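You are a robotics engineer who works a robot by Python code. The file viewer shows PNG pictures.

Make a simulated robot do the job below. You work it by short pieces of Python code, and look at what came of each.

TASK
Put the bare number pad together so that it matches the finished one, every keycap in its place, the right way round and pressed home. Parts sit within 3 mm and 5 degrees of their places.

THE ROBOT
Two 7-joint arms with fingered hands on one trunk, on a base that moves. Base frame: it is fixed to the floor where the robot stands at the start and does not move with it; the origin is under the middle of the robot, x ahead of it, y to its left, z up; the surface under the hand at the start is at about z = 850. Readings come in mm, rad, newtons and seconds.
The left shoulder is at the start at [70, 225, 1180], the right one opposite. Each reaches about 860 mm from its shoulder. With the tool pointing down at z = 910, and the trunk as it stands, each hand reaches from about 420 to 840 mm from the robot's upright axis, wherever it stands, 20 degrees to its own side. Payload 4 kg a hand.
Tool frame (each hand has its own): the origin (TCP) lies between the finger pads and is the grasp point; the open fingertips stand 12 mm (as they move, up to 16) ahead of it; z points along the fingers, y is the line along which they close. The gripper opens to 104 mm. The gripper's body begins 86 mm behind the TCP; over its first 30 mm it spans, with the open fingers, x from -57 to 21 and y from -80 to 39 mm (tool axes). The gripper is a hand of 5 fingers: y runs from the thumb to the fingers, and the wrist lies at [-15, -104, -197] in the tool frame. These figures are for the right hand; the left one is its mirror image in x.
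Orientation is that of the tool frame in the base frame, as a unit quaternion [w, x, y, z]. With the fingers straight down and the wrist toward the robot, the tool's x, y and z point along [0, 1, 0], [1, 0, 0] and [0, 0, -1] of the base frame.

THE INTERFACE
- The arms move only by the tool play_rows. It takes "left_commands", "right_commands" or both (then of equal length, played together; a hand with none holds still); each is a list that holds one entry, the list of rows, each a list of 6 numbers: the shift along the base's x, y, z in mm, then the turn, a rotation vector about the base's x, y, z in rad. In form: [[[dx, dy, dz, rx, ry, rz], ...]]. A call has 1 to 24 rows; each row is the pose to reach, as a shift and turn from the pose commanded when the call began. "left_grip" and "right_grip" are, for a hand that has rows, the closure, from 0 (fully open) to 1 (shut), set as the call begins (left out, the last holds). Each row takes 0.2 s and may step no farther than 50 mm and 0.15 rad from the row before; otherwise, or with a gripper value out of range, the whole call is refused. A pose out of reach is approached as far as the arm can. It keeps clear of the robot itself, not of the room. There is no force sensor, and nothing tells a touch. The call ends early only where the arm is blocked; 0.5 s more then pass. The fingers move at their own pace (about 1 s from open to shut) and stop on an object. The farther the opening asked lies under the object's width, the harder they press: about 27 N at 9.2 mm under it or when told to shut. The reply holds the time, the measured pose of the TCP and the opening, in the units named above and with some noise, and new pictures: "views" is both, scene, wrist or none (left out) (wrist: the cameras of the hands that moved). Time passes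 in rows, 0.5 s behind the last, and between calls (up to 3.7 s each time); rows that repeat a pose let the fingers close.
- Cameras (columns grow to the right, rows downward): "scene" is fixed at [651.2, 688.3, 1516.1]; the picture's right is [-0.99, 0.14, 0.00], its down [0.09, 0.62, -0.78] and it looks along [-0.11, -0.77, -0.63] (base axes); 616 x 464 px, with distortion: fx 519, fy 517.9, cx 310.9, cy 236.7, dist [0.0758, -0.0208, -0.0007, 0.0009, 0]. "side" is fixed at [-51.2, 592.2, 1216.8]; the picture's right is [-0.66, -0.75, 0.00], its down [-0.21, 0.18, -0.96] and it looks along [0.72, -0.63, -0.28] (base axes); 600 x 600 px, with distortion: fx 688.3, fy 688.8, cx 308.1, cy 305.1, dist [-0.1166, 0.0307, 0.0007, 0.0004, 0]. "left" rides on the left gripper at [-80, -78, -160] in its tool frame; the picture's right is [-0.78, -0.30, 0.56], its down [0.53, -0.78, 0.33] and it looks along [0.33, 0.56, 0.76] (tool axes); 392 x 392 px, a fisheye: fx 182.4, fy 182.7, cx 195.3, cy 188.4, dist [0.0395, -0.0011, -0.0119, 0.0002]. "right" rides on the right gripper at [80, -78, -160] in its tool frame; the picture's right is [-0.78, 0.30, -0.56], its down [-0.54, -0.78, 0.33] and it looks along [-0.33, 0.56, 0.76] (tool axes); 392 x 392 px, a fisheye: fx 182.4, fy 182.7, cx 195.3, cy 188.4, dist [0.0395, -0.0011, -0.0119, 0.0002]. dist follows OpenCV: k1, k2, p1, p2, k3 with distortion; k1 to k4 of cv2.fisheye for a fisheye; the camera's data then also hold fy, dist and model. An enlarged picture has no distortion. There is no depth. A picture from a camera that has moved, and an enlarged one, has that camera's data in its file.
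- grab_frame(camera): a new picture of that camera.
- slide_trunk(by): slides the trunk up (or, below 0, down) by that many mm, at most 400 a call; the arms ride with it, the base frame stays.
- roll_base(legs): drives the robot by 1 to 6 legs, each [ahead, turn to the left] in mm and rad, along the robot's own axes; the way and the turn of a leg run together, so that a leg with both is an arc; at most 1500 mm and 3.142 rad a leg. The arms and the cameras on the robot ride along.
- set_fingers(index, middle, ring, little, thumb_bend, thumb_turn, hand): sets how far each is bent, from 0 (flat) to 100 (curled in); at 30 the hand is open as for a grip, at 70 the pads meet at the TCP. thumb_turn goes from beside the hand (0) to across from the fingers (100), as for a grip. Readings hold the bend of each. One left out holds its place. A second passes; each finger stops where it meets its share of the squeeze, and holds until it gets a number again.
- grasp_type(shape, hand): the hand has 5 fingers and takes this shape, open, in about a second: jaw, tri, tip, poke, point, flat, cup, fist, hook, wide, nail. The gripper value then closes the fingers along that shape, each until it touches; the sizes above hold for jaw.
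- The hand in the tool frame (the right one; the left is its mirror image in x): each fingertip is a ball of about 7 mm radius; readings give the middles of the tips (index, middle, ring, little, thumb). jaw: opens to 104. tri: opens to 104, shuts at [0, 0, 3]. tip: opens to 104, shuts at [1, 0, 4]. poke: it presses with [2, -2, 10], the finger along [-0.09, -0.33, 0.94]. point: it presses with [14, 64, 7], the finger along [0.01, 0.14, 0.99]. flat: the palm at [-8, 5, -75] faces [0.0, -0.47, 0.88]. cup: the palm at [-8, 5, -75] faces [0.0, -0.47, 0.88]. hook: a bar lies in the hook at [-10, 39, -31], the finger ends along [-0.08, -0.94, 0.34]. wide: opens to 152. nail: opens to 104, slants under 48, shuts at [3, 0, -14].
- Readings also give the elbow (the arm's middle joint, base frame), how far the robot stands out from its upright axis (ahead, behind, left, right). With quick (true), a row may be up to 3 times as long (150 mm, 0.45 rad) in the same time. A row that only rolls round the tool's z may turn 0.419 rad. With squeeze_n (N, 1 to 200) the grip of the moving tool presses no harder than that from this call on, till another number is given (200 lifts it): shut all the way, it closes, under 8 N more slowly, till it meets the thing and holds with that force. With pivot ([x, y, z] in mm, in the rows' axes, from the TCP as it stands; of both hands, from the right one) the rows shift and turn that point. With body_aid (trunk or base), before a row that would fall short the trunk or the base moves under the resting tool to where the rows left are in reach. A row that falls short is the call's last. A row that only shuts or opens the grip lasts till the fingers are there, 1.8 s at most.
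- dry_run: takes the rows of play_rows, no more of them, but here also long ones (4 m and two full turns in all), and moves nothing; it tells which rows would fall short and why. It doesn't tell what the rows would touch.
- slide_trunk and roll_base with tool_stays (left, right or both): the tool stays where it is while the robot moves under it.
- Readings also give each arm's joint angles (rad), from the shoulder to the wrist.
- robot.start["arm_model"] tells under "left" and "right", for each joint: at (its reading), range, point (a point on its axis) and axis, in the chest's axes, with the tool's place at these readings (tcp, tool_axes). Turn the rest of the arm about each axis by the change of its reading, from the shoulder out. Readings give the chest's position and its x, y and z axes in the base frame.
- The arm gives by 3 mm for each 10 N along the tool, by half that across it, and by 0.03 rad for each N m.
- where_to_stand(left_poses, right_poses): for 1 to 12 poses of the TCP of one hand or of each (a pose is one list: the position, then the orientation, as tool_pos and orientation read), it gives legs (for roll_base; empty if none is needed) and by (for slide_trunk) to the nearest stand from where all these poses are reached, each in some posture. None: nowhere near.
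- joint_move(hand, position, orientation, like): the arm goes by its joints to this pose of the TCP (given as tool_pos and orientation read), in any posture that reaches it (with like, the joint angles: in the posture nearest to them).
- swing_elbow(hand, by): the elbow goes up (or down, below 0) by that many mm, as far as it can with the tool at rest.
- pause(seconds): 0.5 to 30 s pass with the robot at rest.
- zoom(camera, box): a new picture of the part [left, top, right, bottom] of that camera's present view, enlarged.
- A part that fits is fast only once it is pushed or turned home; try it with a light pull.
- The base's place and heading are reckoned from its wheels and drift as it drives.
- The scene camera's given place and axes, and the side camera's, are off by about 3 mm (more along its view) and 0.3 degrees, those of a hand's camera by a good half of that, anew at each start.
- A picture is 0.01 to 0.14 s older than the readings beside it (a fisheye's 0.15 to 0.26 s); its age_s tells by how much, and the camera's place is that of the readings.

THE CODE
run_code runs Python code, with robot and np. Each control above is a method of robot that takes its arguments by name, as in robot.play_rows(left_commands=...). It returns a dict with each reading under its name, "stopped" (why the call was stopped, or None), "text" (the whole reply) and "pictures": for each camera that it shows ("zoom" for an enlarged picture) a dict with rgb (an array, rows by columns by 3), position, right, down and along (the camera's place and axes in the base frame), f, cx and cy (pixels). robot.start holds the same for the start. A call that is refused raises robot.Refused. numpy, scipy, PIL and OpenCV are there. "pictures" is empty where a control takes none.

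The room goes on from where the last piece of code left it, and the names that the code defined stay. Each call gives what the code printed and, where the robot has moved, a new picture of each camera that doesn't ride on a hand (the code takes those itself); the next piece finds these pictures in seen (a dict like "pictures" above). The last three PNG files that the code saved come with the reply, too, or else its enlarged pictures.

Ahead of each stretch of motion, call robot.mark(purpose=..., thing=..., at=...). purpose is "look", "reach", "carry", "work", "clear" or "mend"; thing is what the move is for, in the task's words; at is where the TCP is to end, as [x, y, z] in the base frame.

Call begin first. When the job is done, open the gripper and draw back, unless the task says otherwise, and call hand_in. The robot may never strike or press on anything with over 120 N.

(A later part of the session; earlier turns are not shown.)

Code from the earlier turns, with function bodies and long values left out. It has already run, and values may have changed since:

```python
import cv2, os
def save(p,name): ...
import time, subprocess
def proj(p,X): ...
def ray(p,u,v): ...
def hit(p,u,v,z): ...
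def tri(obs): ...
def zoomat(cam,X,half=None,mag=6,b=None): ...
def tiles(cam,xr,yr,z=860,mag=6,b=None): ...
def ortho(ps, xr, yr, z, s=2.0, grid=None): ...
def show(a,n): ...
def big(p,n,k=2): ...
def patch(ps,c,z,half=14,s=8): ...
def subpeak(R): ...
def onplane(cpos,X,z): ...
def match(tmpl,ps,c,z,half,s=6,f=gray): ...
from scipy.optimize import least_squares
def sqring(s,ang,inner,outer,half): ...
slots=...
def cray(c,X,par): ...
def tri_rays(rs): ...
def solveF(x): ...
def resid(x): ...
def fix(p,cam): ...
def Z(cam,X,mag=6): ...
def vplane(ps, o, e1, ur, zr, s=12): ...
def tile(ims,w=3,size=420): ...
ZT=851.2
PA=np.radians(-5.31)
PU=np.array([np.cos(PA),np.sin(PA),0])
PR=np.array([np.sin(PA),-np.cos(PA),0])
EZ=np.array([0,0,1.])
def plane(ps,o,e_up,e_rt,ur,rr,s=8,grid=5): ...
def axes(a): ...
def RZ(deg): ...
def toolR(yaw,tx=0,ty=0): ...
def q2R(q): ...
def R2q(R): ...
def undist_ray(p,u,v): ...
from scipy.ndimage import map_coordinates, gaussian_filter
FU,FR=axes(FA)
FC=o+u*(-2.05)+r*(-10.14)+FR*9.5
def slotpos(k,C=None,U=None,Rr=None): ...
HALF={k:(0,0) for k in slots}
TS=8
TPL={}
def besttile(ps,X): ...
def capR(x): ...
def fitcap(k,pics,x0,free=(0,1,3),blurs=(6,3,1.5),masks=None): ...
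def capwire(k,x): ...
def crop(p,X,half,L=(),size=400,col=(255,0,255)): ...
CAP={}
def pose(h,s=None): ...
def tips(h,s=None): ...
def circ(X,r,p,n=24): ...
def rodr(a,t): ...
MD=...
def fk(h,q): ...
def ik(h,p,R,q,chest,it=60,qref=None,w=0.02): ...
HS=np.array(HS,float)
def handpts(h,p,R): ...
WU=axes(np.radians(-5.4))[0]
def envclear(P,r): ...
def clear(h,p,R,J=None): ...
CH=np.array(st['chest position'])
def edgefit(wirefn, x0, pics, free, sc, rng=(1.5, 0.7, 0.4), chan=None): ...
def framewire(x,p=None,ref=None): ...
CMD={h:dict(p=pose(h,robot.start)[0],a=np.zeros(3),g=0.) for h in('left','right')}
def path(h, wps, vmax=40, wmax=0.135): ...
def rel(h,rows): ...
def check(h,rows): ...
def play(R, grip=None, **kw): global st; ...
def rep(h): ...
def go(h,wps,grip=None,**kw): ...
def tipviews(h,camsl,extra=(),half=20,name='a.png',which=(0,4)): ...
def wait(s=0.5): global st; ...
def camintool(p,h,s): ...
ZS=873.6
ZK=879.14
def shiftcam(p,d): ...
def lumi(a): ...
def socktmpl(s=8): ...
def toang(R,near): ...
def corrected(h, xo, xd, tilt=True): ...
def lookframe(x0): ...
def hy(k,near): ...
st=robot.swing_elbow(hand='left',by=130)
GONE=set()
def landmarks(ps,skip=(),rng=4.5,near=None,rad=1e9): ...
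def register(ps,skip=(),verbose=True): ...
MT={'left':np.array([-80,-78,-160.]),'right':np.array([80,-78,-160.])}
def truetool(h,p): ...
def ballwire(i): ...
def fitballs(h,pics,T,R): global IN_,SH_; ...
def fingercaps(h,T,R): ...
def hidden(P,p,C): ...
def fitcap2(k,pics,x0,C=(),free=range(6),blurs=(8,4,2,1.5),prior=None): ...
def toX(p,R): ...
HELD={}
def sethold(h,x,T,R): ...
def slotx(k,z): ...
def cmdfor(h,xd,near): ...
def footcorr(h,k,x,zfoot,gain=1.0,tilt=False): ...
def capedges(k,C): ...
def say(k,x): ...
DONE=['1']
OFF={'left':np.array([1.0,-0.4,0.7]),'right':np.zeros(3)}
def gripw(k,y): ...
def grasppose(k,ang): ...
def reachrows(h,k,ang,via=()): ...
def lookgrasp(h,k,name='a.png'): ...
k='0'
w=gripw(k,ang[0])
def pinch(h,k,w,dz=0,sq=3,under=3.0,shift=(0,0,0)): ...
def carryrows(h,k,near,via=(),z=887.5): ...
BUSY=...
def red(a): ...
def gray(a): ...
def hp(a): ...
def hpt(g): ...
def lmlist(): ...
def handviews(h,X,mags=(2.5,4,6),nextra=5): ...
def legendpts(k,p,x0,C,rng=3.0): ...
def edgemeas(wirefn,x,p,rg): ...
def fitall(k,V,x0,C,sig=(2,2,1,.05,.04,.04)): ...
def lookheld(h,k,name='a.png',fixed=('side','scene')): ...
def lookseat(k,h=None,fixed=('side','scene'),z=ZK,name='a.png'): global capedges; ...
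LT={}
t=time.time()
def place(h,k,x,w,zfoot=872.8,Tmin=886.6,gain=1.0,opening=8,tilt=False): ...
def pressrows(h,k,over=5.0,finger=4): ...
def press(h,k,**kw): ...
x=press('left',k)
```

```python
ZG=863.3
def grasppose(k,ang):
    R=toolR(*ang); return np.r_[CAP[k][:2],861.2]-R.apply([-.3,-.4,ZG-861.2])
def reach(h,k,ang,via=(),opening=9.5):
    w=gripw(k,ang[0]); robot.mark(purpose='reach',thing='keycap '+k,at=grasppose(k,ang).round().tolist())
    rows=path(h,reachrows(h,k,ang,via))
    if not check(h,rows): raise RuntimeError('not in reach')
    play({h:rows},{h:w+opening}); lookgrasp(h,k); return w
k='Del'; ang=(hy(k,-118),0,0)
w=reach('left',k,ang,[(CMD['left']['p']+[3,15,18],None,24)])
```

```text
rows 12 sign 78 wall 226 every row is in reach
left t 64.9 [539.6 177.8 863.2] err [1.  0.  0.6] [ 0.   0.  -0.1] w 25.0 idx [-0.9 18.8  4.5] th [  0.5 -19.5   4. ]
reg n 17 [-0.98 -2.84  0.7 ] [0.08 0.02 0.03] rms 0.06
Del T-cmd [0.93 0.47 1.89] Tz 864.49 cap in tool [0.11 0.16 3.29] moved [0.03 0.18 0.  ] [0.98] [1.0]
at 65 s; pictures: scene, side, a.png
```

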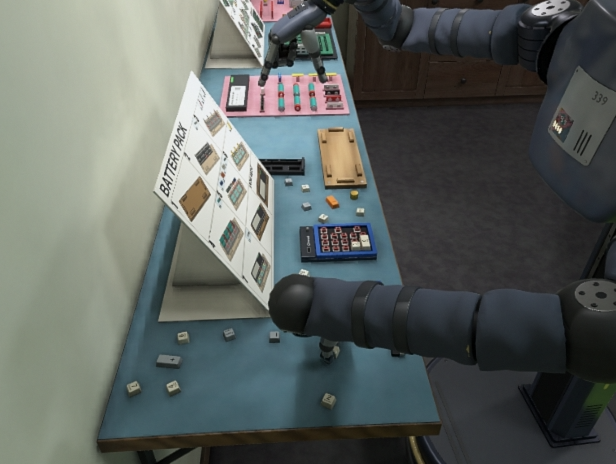

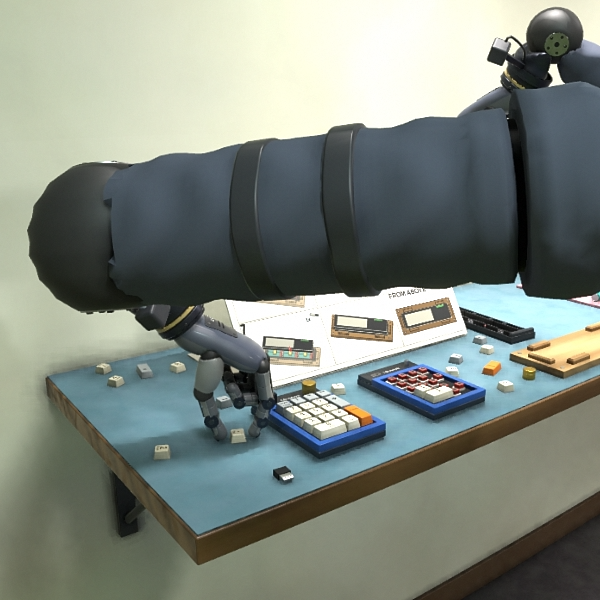

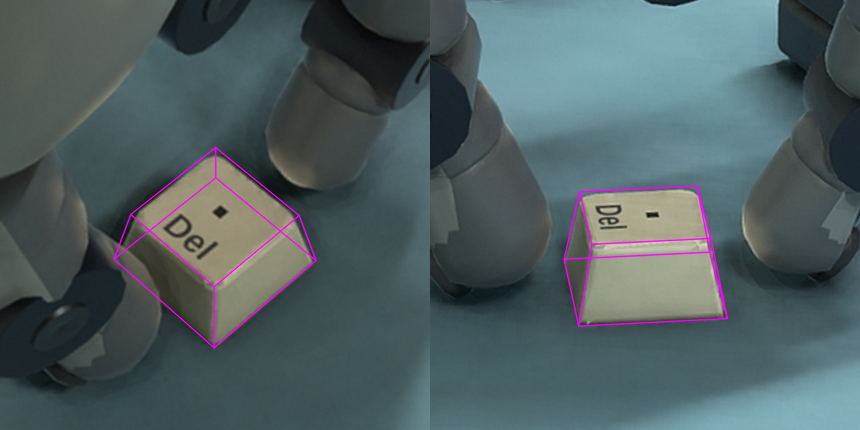

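```python
ZG=863.9
def carry(h,k,w,near,via=(),sq=3,under=3.0,z=887.5,dz=0,lift=28,shift=(0,0,0)):
    p0=CMD[h]['p']+EZ*dz+np.array(shift); a0=CMD[h]['a']
    HELD[h]=(HELD[h][0]+CMD[h]['R'].inv().apply(-EZ*.7),HELD[h][1])
    wp=carryrows(h,k,near,[(p0+EZ*4,a0,4),(p0+EZ*lift,a0,12)]+list(via),z)
    rows=path(h,wp)
    if not check(h,rows): raise RuntimeError('not in reach')
    go(h,[(p0,None)],grip=w-under,squeeze_n=sq); GONE.add(k); BUSY.add(k)
    robot.mark(purpose='carry',thing='keycap '+k,at=(slotpos(k)+EZ*886).round().tolist())
    go(h,wp); return lookheld(h,k)
x=carry('left',k,w,-5,[([525,150,912],-108,35)],dz=.5)
```

```text
rows 24 sign 79 wall 226 every row is in reach
left t 66.1 [539.5 177.8 863.2] err [0.9 0.  0.1] [-0.14 -0.08  0.01] w 18.5 idx [-0.6 13.8  3. ] th [  1.1 -14.5   2. ]
left t 70.9 [431.3 -83.5 890.8] err [0.5 0.1 0. ] [-0.12 -0.21  0.02] w 18.0 idx [-0.6 13.8  3. ] th [  1.1 -14.5   2. ]
reg n 10 [0.45 1.29 2.97] [-0.12  0.19 -0.04] rms 0.04
Del foot du -0.58 dr 0.23 z 878.96 top z 888.95 yaw -1.6 tilt [-0.1  1. ]
{'left': (0.92, 14), 'side': (0.93, 11), 'scene': (0.77, 7)} 1.72 | T [431.5  -84.23 892.58] T-cmd [ 0.74 -0.6   1.79] in tool [0.2  0.17 3.63]
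at 71 s; pictures: scene, side, a.png
```

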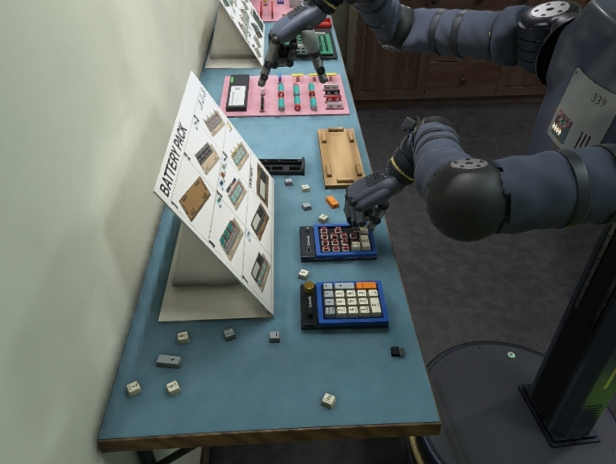

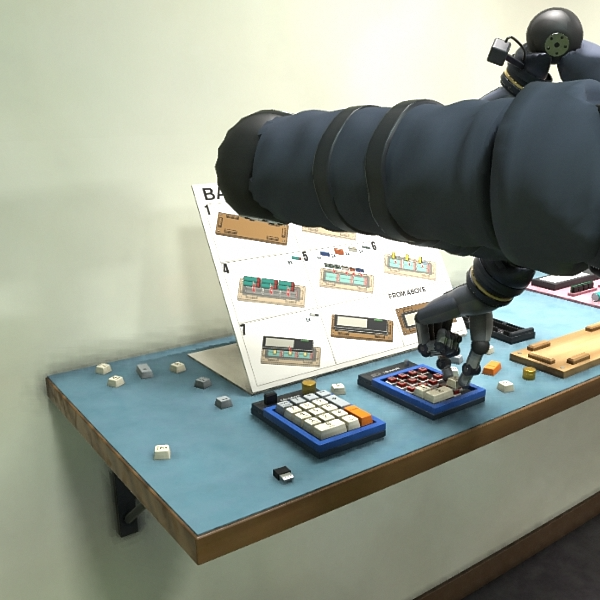

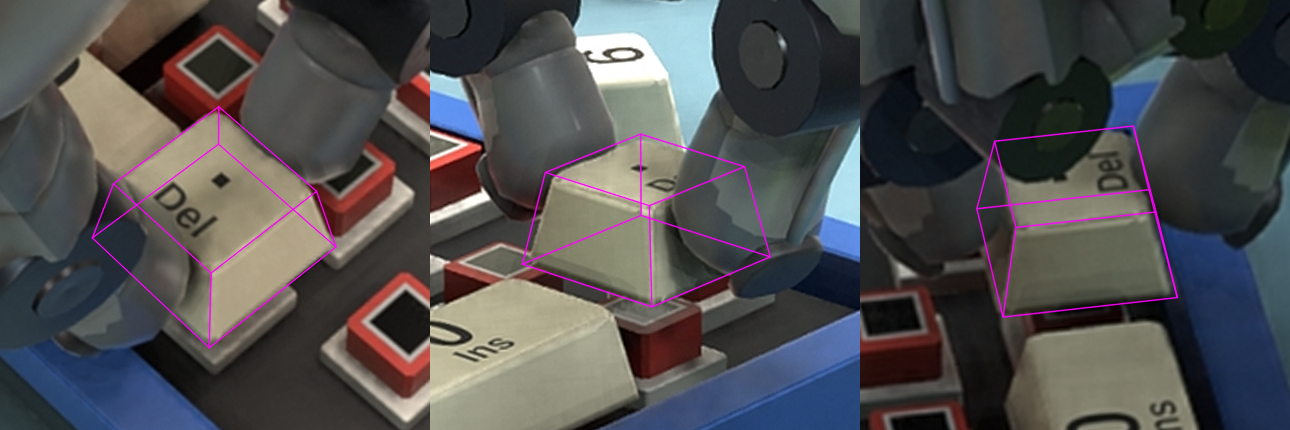

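```python
HV=handviews('left',x[:3]); T,R=truetool('left',HV[0]); C=fingercaps('left',T,R); V={'left':HV[-1]}; V.update({c:Z(c,x[:3],7) for c in('side','scene')})
for cs in(('left','side'),('left','scene'),('side','scene')):
    xx,info,rms=fitall(k,{c:V[c] for c in cs},x,C); print(cs,info,rms); say(k,xx)
print({c:V[c]['age_s'] for c in V})
```

```text
reg n 10 [0.24 1.21 2.82] [-0.11  0.13 -0.03] rms 0.04
('left', 'side') {'left': (0.92, 13), 'side': (0.94, 10)} 0.85
Del foot du -0.92 dr 0.35 z 879.02 top z 889.01 yaw -0.4 tilt [-1.2  2.2]
('left', 'scene') {'left': (0.92, 12), 'scene': (0.78, 9)} 1.43
Del foot du -0.26 dr 0.05 z 879.00 top z 889.00 yaw -3.6 tilt [1.1 0.2]
('side', 'scene') {'side': (0.93, 9), 'scene': (0.8, 12)} 0.93
Del foot du -0.18 dr 0.64 z 878.39 top z 888.38 yaw -0.5 tilt [1.9 1.3]
{'left': 0.244, 'side': 0.047, 'scene': 0.038}
at 71 s; pictures: 454_zoom.png, 455_zoom.png, 456_zoom.png
```

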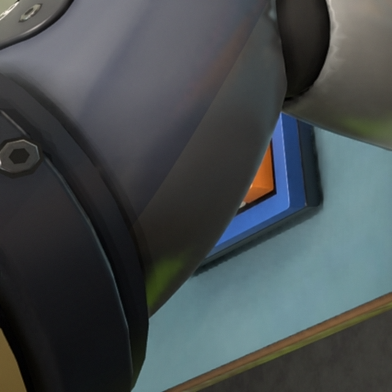

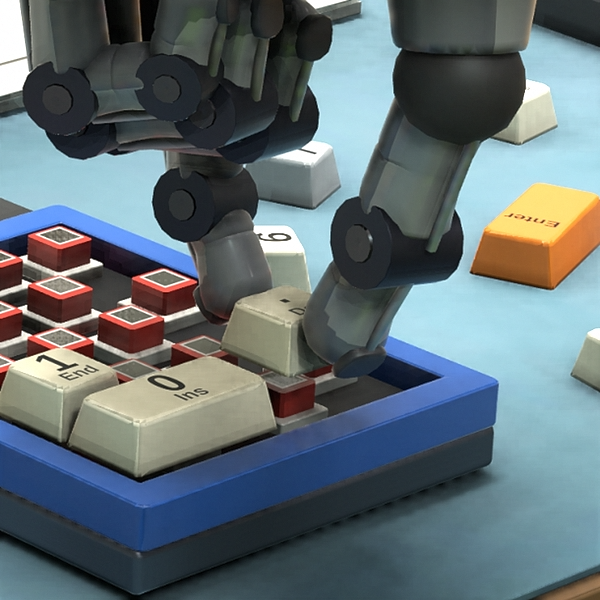

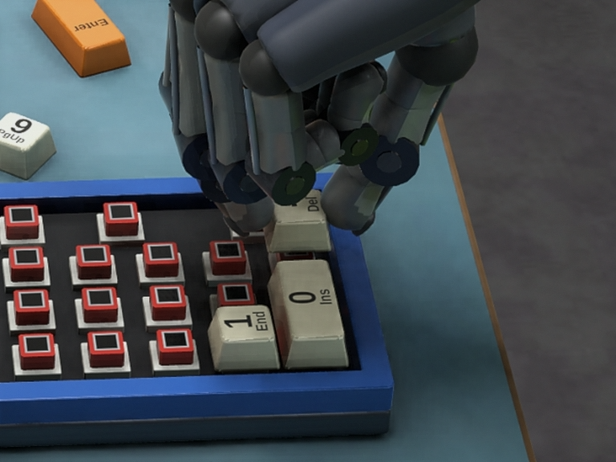

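```python
x=xx.copy(); x[:3]-=0.1*PU+0.1*PR
OFF['left']=np.array([1.0,-0.3,1.0])
def carryrows(h,k,near,via=(),z=886.5):
    p,a=cmdfor(h,slotx(k,z),near); p=p-OFF[h]
    return list(via)+[(p+EZ*20,a,42),(p+EZ*7,a,13),(p+EZ*1.5,a,6),(p,a,2)]
def carry(h,k,w,near,via=(),sq=3,under=3.0,z=886.5,dz=0,lift=24,shift=(0,0,0)):
    p0=CMD[h]['p']+EZ*dz+np.array(shift); a0=CMD[h]['a']
    HELD[h]=(HELD[h][0]+CMD[h]['R'].inv().apply(-EZ*.4),HELD[h][1])
    wp=carryrows(h,k,near,[(p0+EZ*5,a0,5),(p0+EZ*lift,a0,20)]+list(via),z)
    rows=path(h,wp)
    if not check(h,rows): raise RuntimeError('not in reach')
    go(h,[(p0,None)],grip=w-under,squeeze_n=sq); GONE.add(k); BUSY.add(k)
    robot.mark(purpose='carry',thing='keycap '+k,at=(slotpos(k)+EZ*886).round().tolist())
    go(h,wp); wait(); return lookheld(h,k)
x=place('left',k,x,w,Tmin=887.2,opening=9.5)
```

```text
left t 71.8 [431.9 -82.4 885. ] err [ 0.8  0.7 -1.2] [-0.12 -0.21 -0.05] w 18.0 idx [-0.6 13.8  3. ] th [  1.1 -14.5   2. ]
left t 72.9 [431.9 -82.5 885.2] err [ 0.8  0.6 -1. ] [-0.12 -0.21 -0.05] w 22.2 idx [ 0.1 18.7  3.6] th [  0.1 -20.1   3.5]
reg n 11 [1.58 0.73 0.87] [-0.07  0.16 -0.03] rms 0.03
Del foot du -0.06 dr 0.05 z 868.77 top z 878.77 yaw -0.2 tilt [ 0. -0.]
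{'left': 0.92, 'side': 0.91, 'scene': 0.91} 0.13
at 73 s; pictures: scene, side, a.png
```

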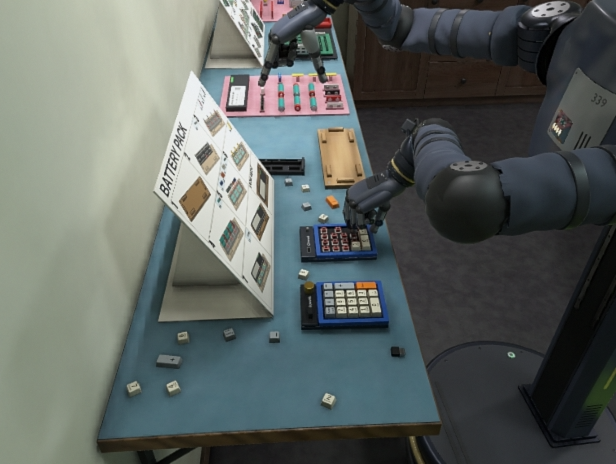

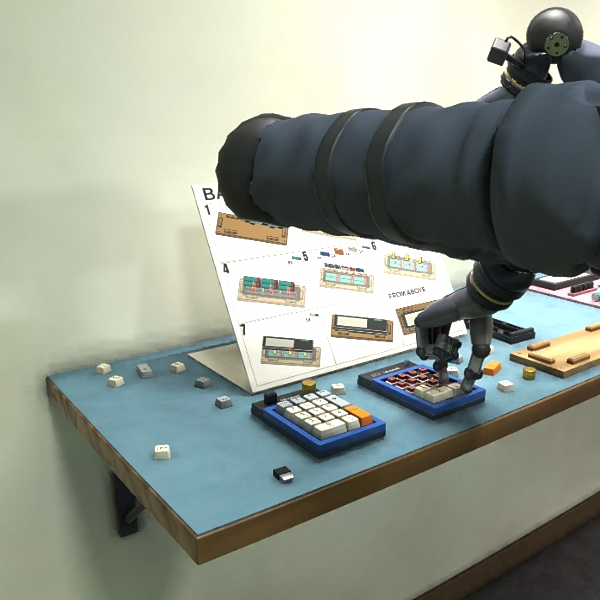

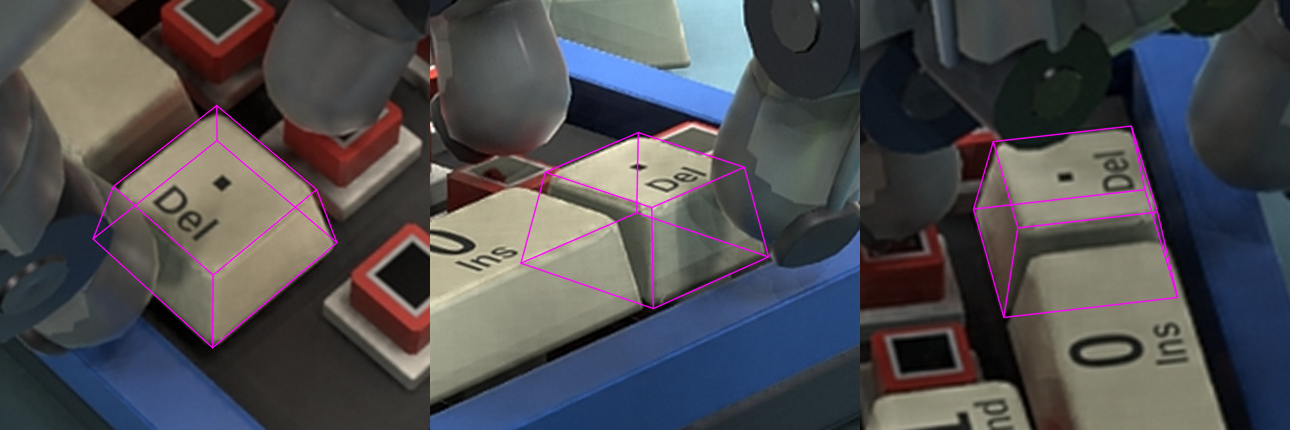

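```python
x=press('left',k,over=4)
T,R=CMD['left']['p']+OFF['left'],CMD['left']['R']; P,rr=handpts('left',T,R); ims=[]
for c in('scene','side'):
    p=Z(c,T+[-20,0,80],2.6); L=sum([circ(X,r,p) for X,r in zip(P,rr)],[]); ims.append(crop(p,T+[-20,0,80],115,L,660))
show(tile(ims,2,660),'b.png')
u,r_=axes(np.radians(-5.4)); o=np.r_[CAP['7'][:2],ZT]
ps=[Z('scene',o+r_*d+u*20,6) for d in(-40,40,120)]; ps2=[Z('side',o+r_*d+u*20,6) for d in(-40,40,120)]
show(np.vstack([plane(ps,o,u,r_,(-20,60),(-80,140),5),plane(ps2,o,u,r_,(-20,60),(-80,140),5)]),'c.png')
```

```text
left t 74.6 [452.1 -84.6 894.2] err [ 0.1  0.3 -1.1] [-0.12 -0.21 -0.05] w 22.5 idx [ 0.1 18.7  3.6] th [  0.1 -20.1   3.5]
reg n 12 [2.   0.58 0.23] [ 0.05  0.3  -0.04] rms 0.03
Del foot du -0.04 dr -0.11 z 869.20 top z 879.20 yaw 0.0 tilt [-0.4  0.1]
{'left': 0.89, 'side': 0.88, 'scene': 0.88} 0.2
CLICKED Del
at 75 s; pictures: scene, side, a.png, b.png, c.png
```

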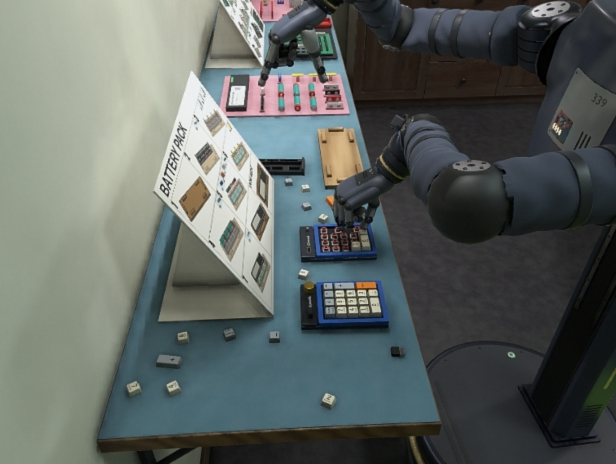

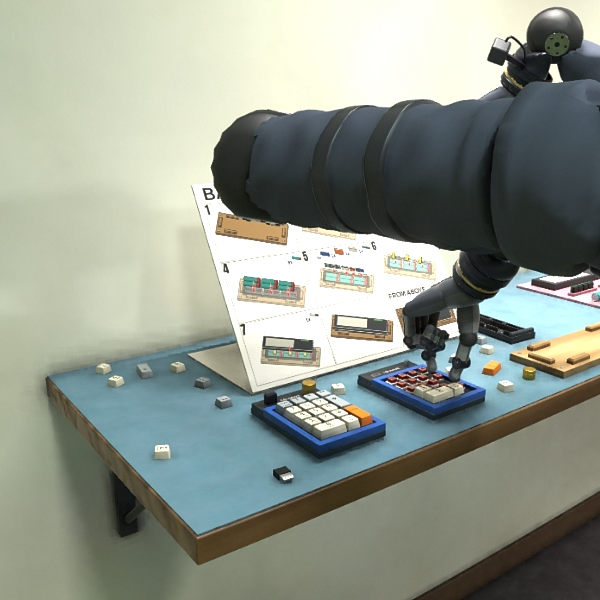

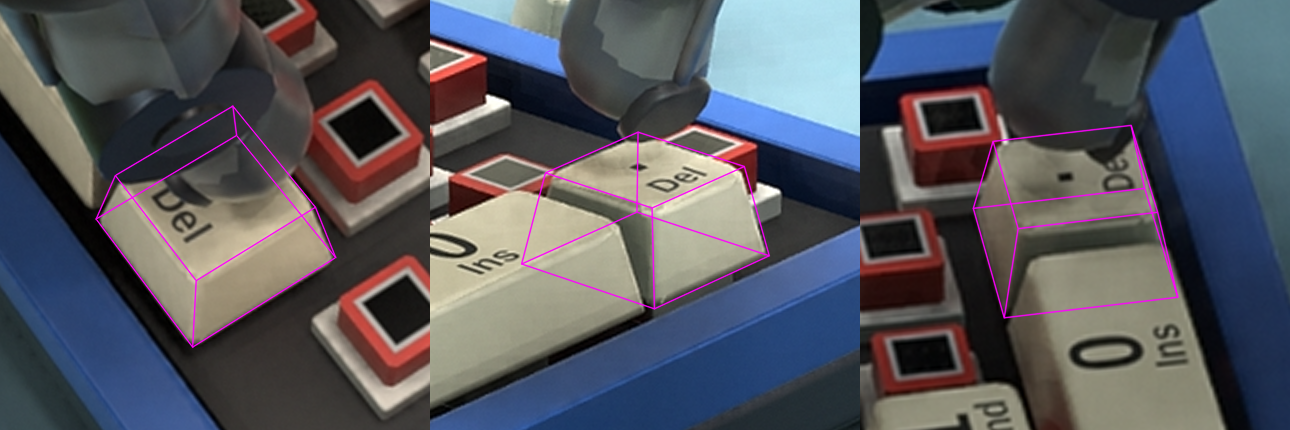

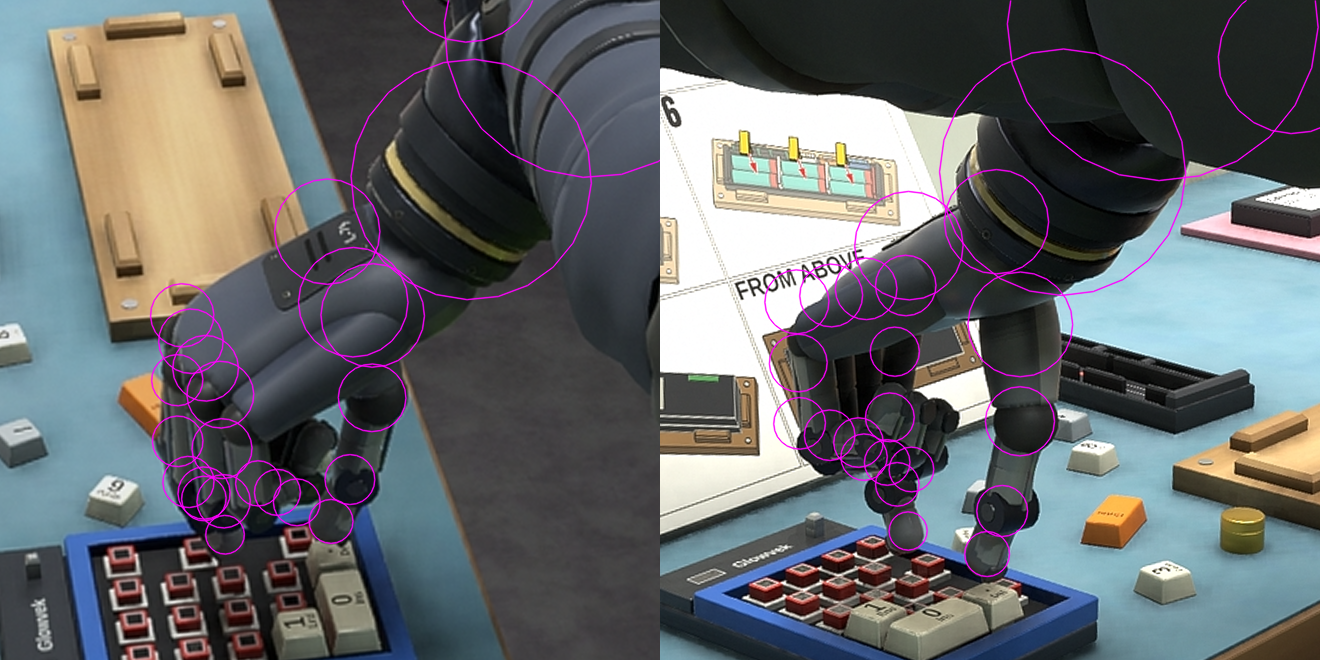

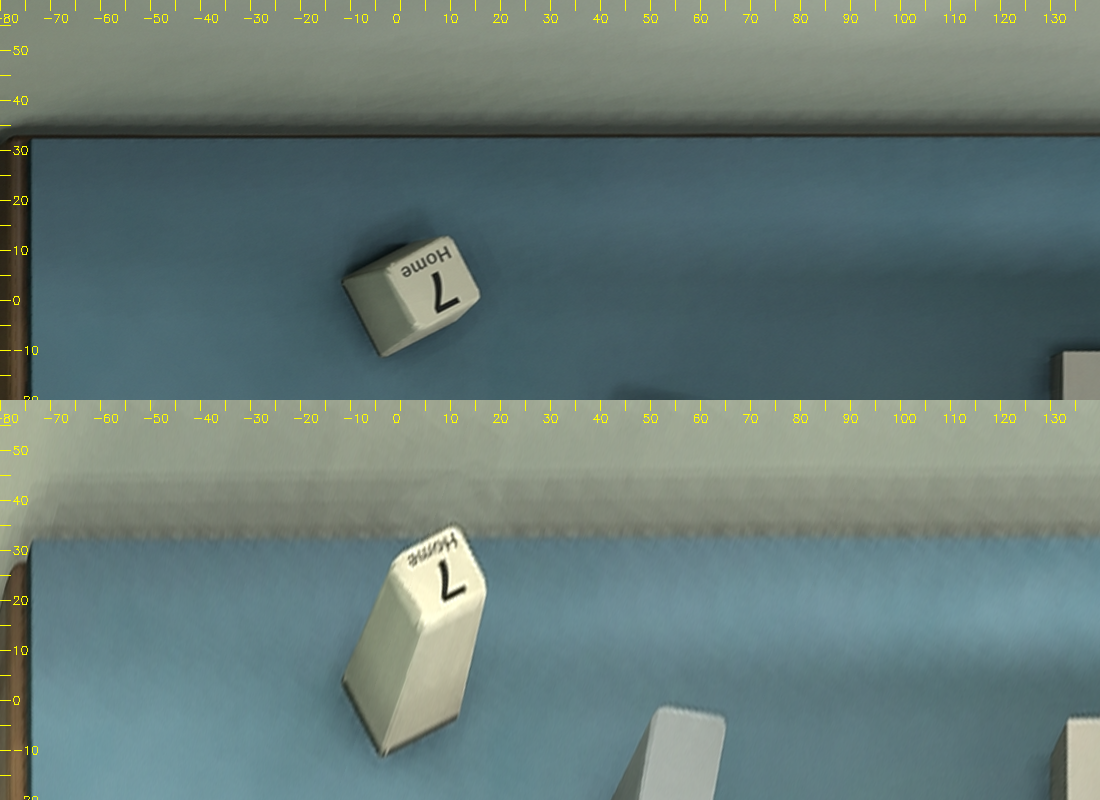

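```python
HS=np.vstack([HS,[(13,33,-70,10),(-8,35,-70,10),(-28,31,-72,10),(-46,22,-72,10),(-10,34,-26,9),(-28,30,-30,9),(-44,20,-38,9),(-40,0,-38,8),(-15,5,-100,16),(10,5,-98,14),(-42,0,-98,15)]])
WP=np.r_[CAP['7'][:2],0]+WU*33
def wristd(h,p,R,ch=None):
    w=p+R.apply([15 if h=='left' else -15,-104,-197]); ch=CH if ch is None else ch
    return np.linalg.norm(w-ch-[69.8,225 if h=='left' else -225,0])
print(np.linalg.norm(MD['left']['P'][3]-MD['left']['P'][1]),np.linalg.norm(MD['left']['P'][5]-MD['left']['P'][3]))
def lowest(h,p,R):
    P,r=handpts(h,p,R); i=[j for j in range(len(r)) if j not in(0,1,17,18)]; return (P[i,2]-r[i]).min()-p[2]
def option(h,k,y,ty,tx=0):
    R=toolR(y,tx,ty); p=grasppose(k,(y,tx,ty)); py=y+np.degrees(PA-CAP[k][3]); py=(py+200)%360-200
    R2=toolR(py,tx,ty); p2=slotpos(k)+EZ*887
    return '%s y%.0f ty%d: sign %.0f wall %.0f d %.0f low %.0f -> y%.0f sign %.0f d %.0f'%(k,y,ty,*clear(h,p,R),wristd(h,p,R),lowest(h,p,R),py,clear(h,p2,R2)[0],wristd(h,p2,R2))
for k_,y,tys in[('7',-68,(35,42,48)),('7',22,(-20,-30,-40)),('4',-68,(20,30)),('4',22,(-10,-20)),('6',-82,(20,30)),('6',7,(-15,-25)),('Num',17,(0,-10,-20)),('Num',-73,(0,15,25)),('+',-15,(0,8,16)),('+',-105,(25,35)),('-',-6,(0,8,15)),('-',-96,(0,10,20)),('-',84,(-10,-20))]:
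    for ty in tys: print(option('left',k_,hy(k_,y),ty))
```

```text
330.5357771860711 310.6875440052272
7 y-68 ty35: sign 107 wall 3 d 654 low 15 -> y85 sign -10 d 656
7 y-68 ty42: sign 101 wall 10 d 639 low 12 -> y85 sign -29 d 675
7 y-68 ty48: sign 97 wall 15 d 628 low 8 -> y85 sign -16 d 691
7 y22 ty-20: sign 46 wall -4 d 658 low 10 -> y-185 sign 68 d 645
7 y22 ty-30: sign 74 wall -1 d 652 low 2 -> y-185 sign 59 d 664
7 y22 ty-40: sign 104 wall 2 d 650 low -8 -> y-185 sign 48 d 683
4 y-68 ty20: sign 93 wall 45 d 641 low 19 -> y-95 sign 125 d 409
4 y-68 ty30: sign 85 wall 55 d 612 low 17 -> y-95 sign 129 d 384
4 y22 ty-10: sign 20 wall 50 d 612 low 15 -> y-5 sign 107 d 387
4 y22 ty-20: sign 54 wall 53 d 603 low 10 -> y-5 sign 106 d 376
6 y-83 ty20: sign 29 wall 50 d 649 low 19 -> y-95 sign 125 d 423
6 y-83 ty30: sign 20 wall 60 d 620 low 17 -> y-95 sign 129 d 398
6 y7 ty-15: sign 10 wall 49 d 609 low 13 -> y-5 sign 106 d 399
6 y7 ty-25: sign 21 wall 51 d 606 low 6 -> y-5 sign 105 d 388
Num y17 ty0: sign 7 wall 119 d 553 low 17 -> y-95 sign 72 d 507
Num y17 ty-10: sign 18 wall 124 d 539 low 15 -> y-95 sign 63 d 540
Num y17 ty-20: sign 26 wall 126 d 528 low 10 -> y-95 sign 53 d 573
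Num y-73 ty0: sign -1 wall 100 d 627 low 17 -> y-185 sign 60 d 630
Num y-73 ty15: sign -13 wall 116 d 578 low 18 -> y-185 sign 59 d 611
Num y-73 ty25: sign -14 wall 126 d 549 low 18 -> y-185 sign 54 d 603
+ y-15 ty0: sign 13 wall 30 d 639 low 17 -> y-185 sign 85 d 630
+ y-15 ty8: sign 7 wall 32 d 633 low 18 -> y-185 sign 85 d 617
+ y-15 ty16: sign 1 wall 33 d 629 low 19 -> y-185 sign 83 d 605
+ y-105 ty25: sign 67 wall 48 d 697 low 18 -> y85 sign 28 d 653
+ y-105 ty35: sign 65 wall 58 d 671 low 15 -> y85 sign -2 d 680
- y-6 ty0: sign 22 wall 193 d 476 low 17 -> y-185 sign 60 d 654
- y-6 ty8: sign 13 wall 193 d 478 low 18 -> y-185 sign 60 d 642
- y-6 ty15: sign 5 wall 193 d 481 low 18 -> y-185 sign 59 d 632
- y-96 ty0: sign 3 wall 174 d 596 low 17 -> y85 sign 86 d 608
- y-96 ty10: sign 4 wall 192 d 562 low 18 -> y85 sign 52 d 634
- y-96 ty20: sign 8 wall 202 d 530 low 19 -> y85 sign 19 d 661
- y84 ty-10: sign 14 wall 160 d 546 low 15 -> y-95 sign 63 d 557
- y84 ty-20: sign 16 wall 193 d 518 low 10 -> y-95 sign 53 d 589
at 75 s; pictures: none, as the robot has not moved
```

```python
k='9'; ang=(hy(k,-131),0,0); w=gripw(k,ang[0])
g=grasppose(k,ang)
rl=path('left',[(CMD['left']['p']+[5,20,25],None,35),([560,245,960],(-60,0,0),45)])
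rr_=[(CMD['right']['p'],CMD['right']['a'])]*1+path('right',[(g+[10,-25,70],ang,40),(g+EZ*32,ang,24),(g+EZ*18,ang,9),(g+EZ*14,ang,4)])
check('left',rl); check('right',rr_)
# the rest of the right hand's poses, from here
for kk,yy,py in[('9',-131,-5),('*',2,-95),('*',-87,-185),('3',-18,-95),('Enter',-74,-185)]:
    a1=(hy(kk,yy),0,0); g1=grasppose(kk,a1); print(kk,option('right',kk,a1[0],0))
    check('right',path('right',[(g1+EZ*30,a1),(g1,a1),(g1+EZ*30,a1),(slotpos(kk)+EZ*910,py),(slotpos(kk)+EZ*885,py)]))
```

```text
rows 9 sign 112 wall 252 every row is in reach
rows 23 sign 54 wall 182 every row is in reach
9 9 y-131 ty0: sign 47 wall 194 d 520 low 17 -> y-5 sign 91 d 353
rows 37 sign 47 wall 194 right hand would fall short: row 18, 19, 20, 21, 22, 23, 24 (row 18: the arm would meet the other arm; short by 4.0 mm and 0.105 rad; the last pose is in reach with the trunk moved by -100.0 mm; with body_aid the robot looks for a place from which the rows are in reach)
* * y2 ty0: sign 3 wall 224 d 413 low 17 -> y-95 sign 86 d 503
rows 22 sign 3 wall 224 every row is in reach
* * y-88 ty0: sign 21 wall 170 d 480 low 17 -> y-185 sign 60 d 568
rows 28 sign 21 wall 152 right hand would fall short: row 23 (row 23: the arm would meet the other arm; short by 12.0 mm and 4.032 rad; another posture of the arm reaches the last pose; with body_aid the robot looks for a place from which the rows are in reach)
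3 3 y-18 ty0: sign 143 wall 375 d 277 low 17 -> y-95 sign 136 d 458
rows 20 sign 135 wall 257 right hand would fall short: row 11, 12, 13, 14, 15, 16, 17, 18, 19, 20 (row 11: the arm would meet the other arm; short by 9.0 mm and 0.122 rad; another posture of the arm reaches the last pose; with body_aid the robot looks for a place from which the rows are in reach)
Enter Enter y-74 ty0: sign 104 wall 290 d 387 low 17 -> y-185 sign 118 d 500
rows 28 sign 104 wall 238 right hand would fall short: row 23 (row 23: the arm would meet the other arm; short by 6.0 mm and 4.8 rad; another posture of the arm reaches the last pose; with body_aid the robot looks for a place from which the rows are in reach)
at 75 s; pictures: scene, side
```

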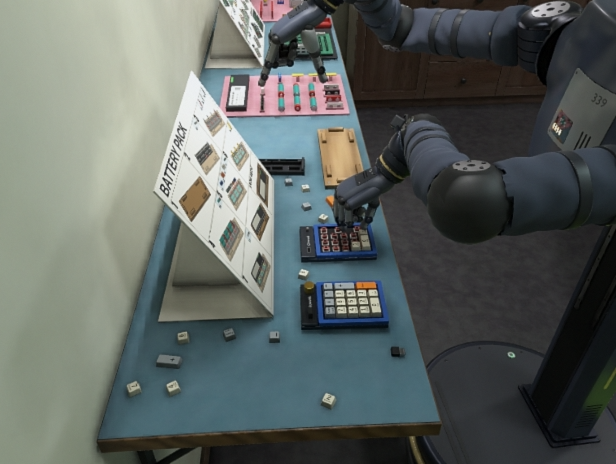

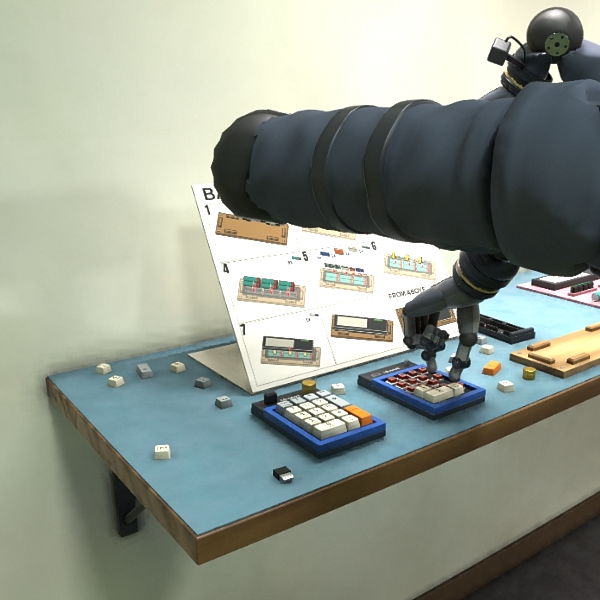

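```python
robot.mark(purpose='reach',thing='keycap 9',at=g.round().tolist())
play({'left':rl,'right':rr_},{'right':w+9.5}); wait(); rep('right'); print(st['left_elbow'],st['right_elbow'],st['right_joint angles'])
HV=handviews('right',CAP[k][:3]+[0,0,10]); T,R=truetool('right',HV[0]); print(T,T-CMD['right']['p'],np.degrees((R*CMD['right']['R'].inv()).as_rotvec()))
ps=Z('side',CAP[k][:3]+[0,0,10],7); pc=Z('scene',CAP[k][:3]+[0,0,10],7)
bb=fitballs('right',[HV[-1],ps],T,R)
show(tile([crop(p,CAP[k][:3]+[0,0,8],35,circ(bb[0][:3],bb[0][3],p)+circ(bb[4][:3],bb[4][3],p)+capwire(k,CAP[k]),430) for p in(HV[-1],ps,pc)],3,430),'a.png')
```

```text
left t 79.5 [560.9 245.7 959.2] err [ 0.9  0.7 -0.8] [-0.05 -0.25  0.13] w 22.5 idx [ 0.1 18.7  3.6] th [  0.1 -20.1   3.5]
right t 79.5 [ 498.4 -166.2  879. ] err [0.8 0.5 1.1] [-0.08 -0.21  0.3 ] w 23.8 idx [ 0.6 18.5  4.1] th [  0.  -20.4   2.9]
right t 80.0 [ 498.4 -166.3  879.3] err [0.8 0.4 1.4] [-0.08 -0.21  0.3 ] w 23.8 idx [ 0.6 18.5  4.1] th [  0.  -20.4   2.9]
[255.9, 498.3, 1200.8] [390.9, -306.2, 1210.7] [1.681, 0.298, -2.094, 1.393, -1.267, 1.751, 0.148]
reg n 16 [ 0.67  0.87 -0.93] [-0.06 -0.25  0.07] rms 0.03
[ 496.37275939 -167.14201242  880.09125237] [-1.21134123 -0.41623143  2.19125237] [-0.29627989 -0.04581222 -0.04609299]
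0 tool-frame diff [ 1.12 -1.37  0.17] r 6.91 44 0.04
4 tool-frame diff [ 0.92 -1.76  0.07] r 8.41 44 0.08
at 80 s; pictures: scene, side, a.png
```

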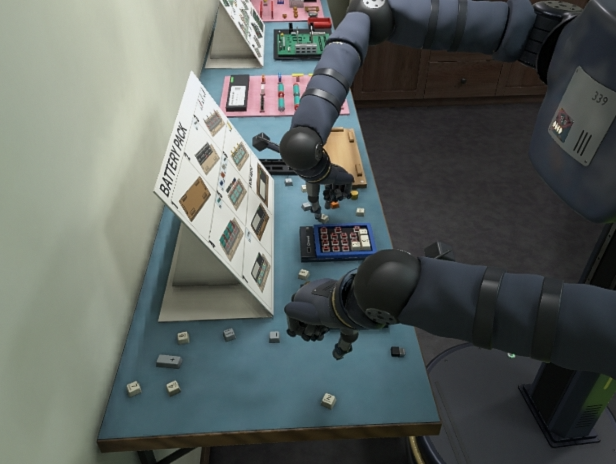

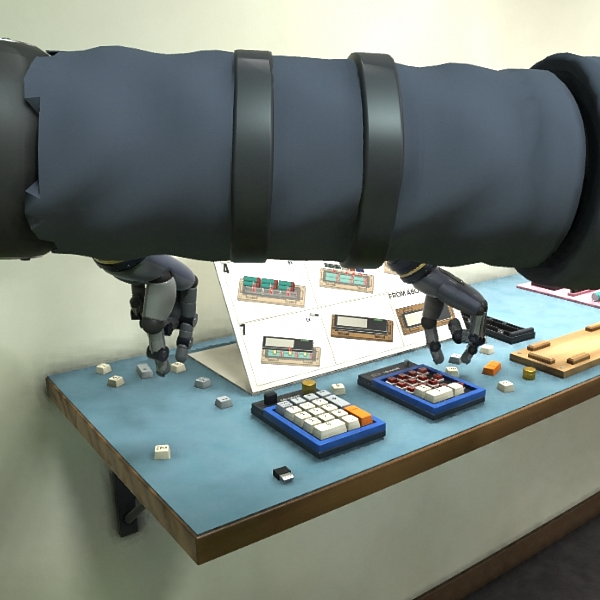

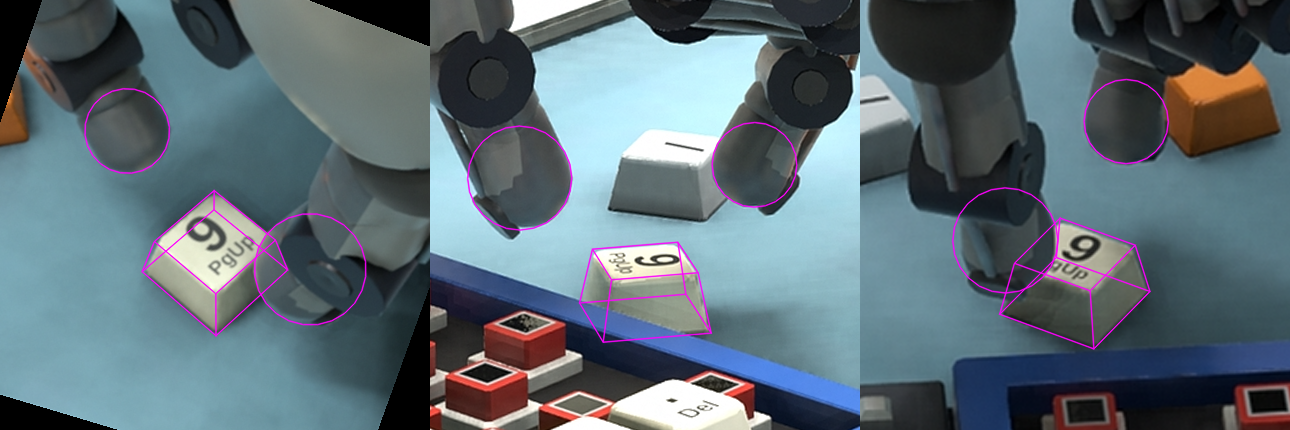

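```python
MT['right']=np.array([79,-76.5,-160.35]); T,R=truetool('right',HV[0]); OFF['right']=T-CMD['right']['p']; print(OFF['right'])
g=grasppose(k,ang)-OFF['right']
go('right',[(g+EZ*5,ang,10),(g+EZ*1,ang,4),(g,ang,1)]); lookgrasp('right',k)
```

```text
[0.52941397 0.0517904  1.8402155 ]
right t 81.1 [ 495.8 -166.3  862.6] err [-1.3  0.5  0.5] [-0.08 -0.21  0.3 ] w 23.8 idx [ 0.6 18.5  4.1] th [  0.  -20.4   2.9]
reg n 15 [1.79 0.91 0.79] [-0.1  -0.06  0.09] rms 0.03
9 T-cmd [1.09 0.29 2.43] Tz 864.49 cap in tool [-0.55  0.08  3.28] moved [0.06 0.03 0.  ] [0.79] [1.0]
at 81 s; pictures: scene, side, a.png
```

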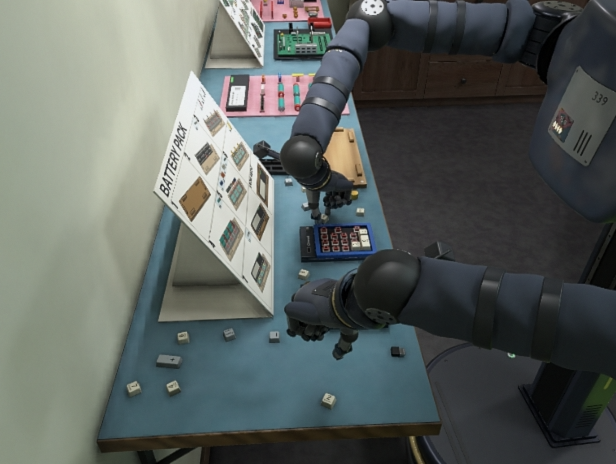

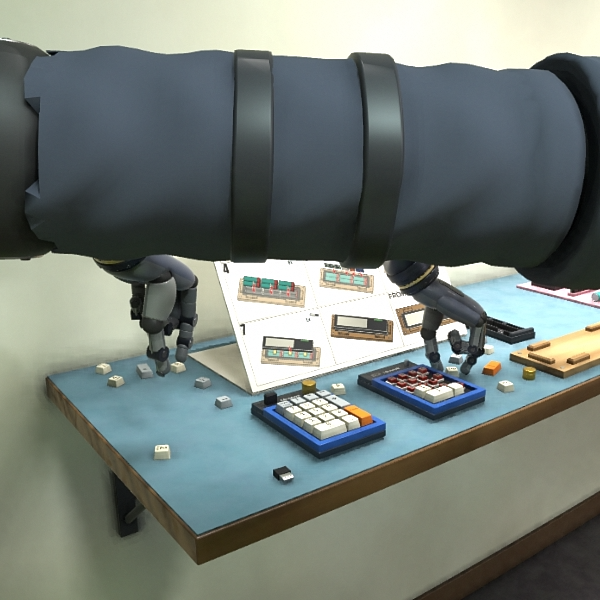

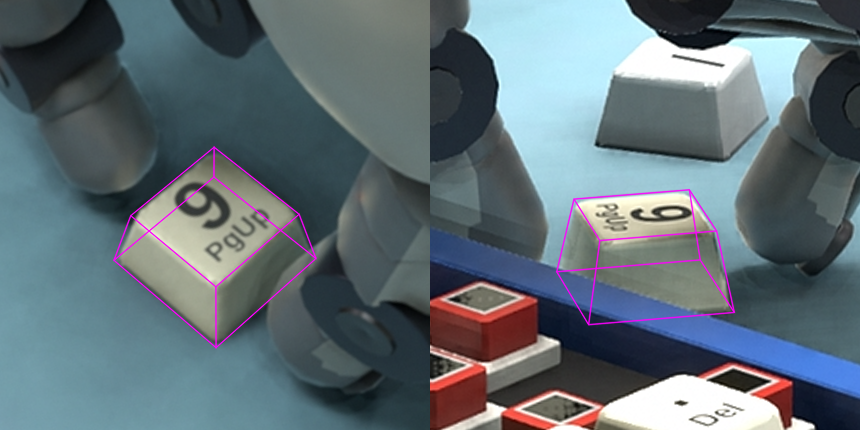

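```python
OFF['right']=np.array([0.6,0.1,1.7])
def path(h,wps,vmax=40,wmax=0.145):
    p0,a0=CMD[h]['p'],CMD[h]['a']; rows=[]
    for w in wps:
        p1=np.array(w[0],float); a1=a0 if w[1] is None else np.array((list(np.atleast_1d(w[1]))+[0,0])[:3],float); v=w[2] if len(w)>2 else vmax
        n=max(1,int(np.ceil(max(np.linalg.norm(p1-p0)/v,np.radians(np.linalg.norm(a1-a0))/wmax)-1e-6)))
        for i in range(1,n+1): rows.append((p0+(p1-p0)*i/n,a0+(a1-a0)*i/n))
        p0,a0=p1,a1
    return rows
def carry(h,k,w,near,via=(),sq=3,under=3.0,z=886.5,dz=0,lift=24,shift=(0,0,0),look=True):
    p0=CMD[h]['p']+EZ*dz+np.array(shift); a0=CMD[h]['a']
    H0=HELD[h]; HELD[h]=(HELD[h][0]+CMD[h]['R'].inv().apply(-EZ*.2),HELD[h][1])
    p,a=cmdfor(h,slotx(k,z),near); p=p-OFF[h]
    def toward(a_from,a_to,deg):
        d=np.array(a_to,float)-a_from; return a_from+d*min(1,deg/max(np.linalg.norm(d),1e-6))
    a1=toward(a0,a,7) if not via else a0
    al=np.array((list(np.atleast_1d(via[-1][1]))+[0,0])[:3],float) if via else a1
    wp=[(p0+EZ*6,a0,6),(p0+EZ*lift,a1,20)]+list(via)+[(p+EZ*20,toward(a,al,9),42),(p+EZ*7,toward(a,al,2.5),14),(p+EZ*1.5,a,6),(p,a,2)]
    if not check(h,path(h,wp)): HELD[h]=H0; raise RuntimeError('not in reach')
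    go(h,[(p0,None)],grip=w-under,squeeze_n=sq); GONE.add(k); BUSY.add(k)
    robot.mark(purpose='carry',thing='keycap '+k,at=(slotpos(k)+EZ*886).round().tolist())
    go(h,wp); wait(); return lookheld(h,k)
x=carry('right',k,w,-5)
```

```text
rows 19 sign 49 wall 195 every row is in reach
right t 82.2 [ 495.7 -166.4  862.8] err [-1.4  0.4  0.7] [-0.08 -0.21  0.3 ] w 14.3 idx [ 1.2 12.7  4.1] th [ -0.2 -14.3   3.3]
right t 86.3 [486.8 -88.4 889.6] err [-1.4  0.3  1.3] [0.05 0.03 0.07] w 14.7 idx [ 1.2 12.7  4.1] th [ -0.2 -14.3   3.3]
reg n 14 [ 0.8  -1.38  0.14] [0.05 0.16 0.23] rms 0.03
9 foot du -0.58 dr 0.39 z 877.54 top z 887.54 yaw 1.3 tilt [-0.5  0.7]
{'right': (0.91, 11), 'side': (0.88, 10), 'scene': (0.91, 13)} 0.76 | T [487.93 -89.55 890.26] T-cmd [-0.23 -0.87  1.98] in tool [0.19 0.4  2.73]
at 87 s; pictures: scene, side, a.png
```

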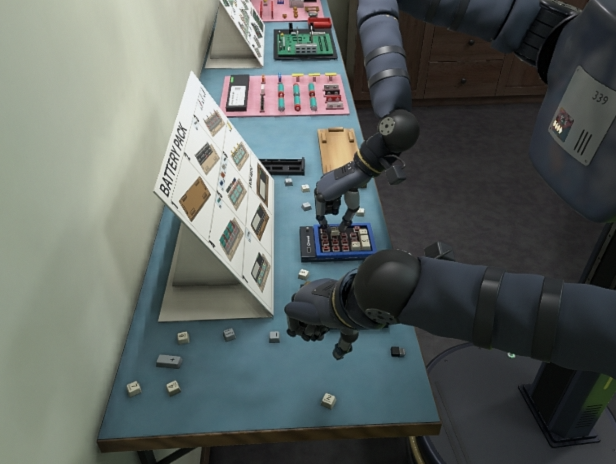

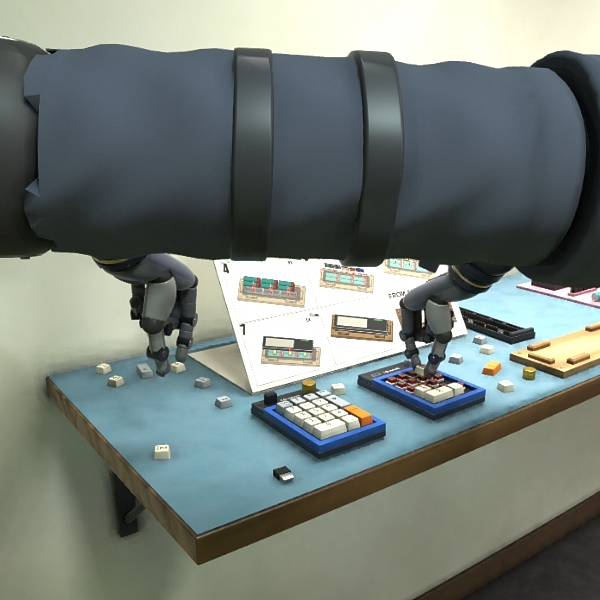

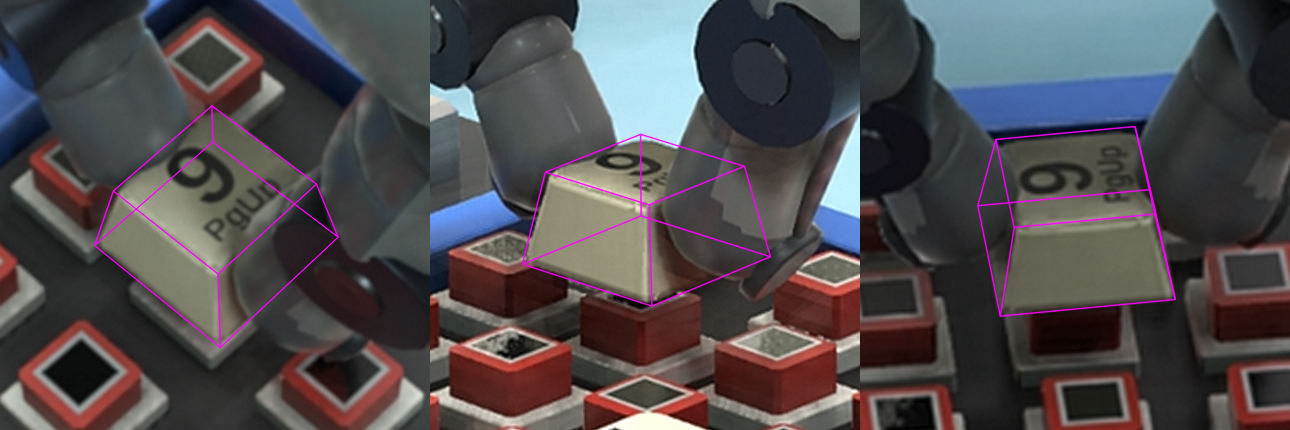

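```python
def finish(h,k,x,w,Tmin=887.0,over=4,finger=4,**kw):
    x=place(h,k,x,w,Tmin=Tmin,opening=9.5,**kw); S0=slotpos(k)
    if x[2]<879.6 and np.linalg.norm((x[:3]-S0)[:2])<1 and np.abs(x[4:]).max()<.05: return press(h,k,over=over,finger=finger)
    print('NOT SEATED'); return x
x=finish('right',k,x,w)
```

```text
right t 87.7 [488.8 -88.2 886.3] err [0.  0.1 1. ] [0.22 0.02 0.11] w 14.7 idx [ 1.2 12.7  4.1] th [ -0.2 -14.3   3.3]
right t 89.0 [488.9 -88.2 886.3] err [0.1 0.1 1. ] [0.22 0.02 0.11] w 24.4 idx [ 0.4 19.6  4.1] th [  0.  -20.1   3.3]
reg n 14 [ 0.51 -0.44  0.38] [-0.09  0.15  0.02] rms 0.03
9 foot du 0.21 dr -0.04 z 868.82 top z 878.82 yaw 0.1 tilt [0. 0.]
{'right': 0.91, 'side': 0.91, 'scene': 0.91} 0.13
right t 90.7 [509.2 -91.3 896. ] err [ 0.4 -0.7  1.1] [0.22 0.02 0.11] w 23.9 idx [ 0.4 19.6  4.1] th [ -0.2 -21.3   2.8]
reg n 15 [ 1.28 -1.78 -0.99] [-0.07  0.21  0.06] rms 0.04
9 foot du 0.03 dr -0.15 z 869.21 top z 879.21 yaw -0.2 tilt [-0.1  0. ]
{'right': None, 'side': 0.91, 'scene': 0.92} 0.09
CLICKED 9
at 91 s; pictures: scene, side, a.png
```

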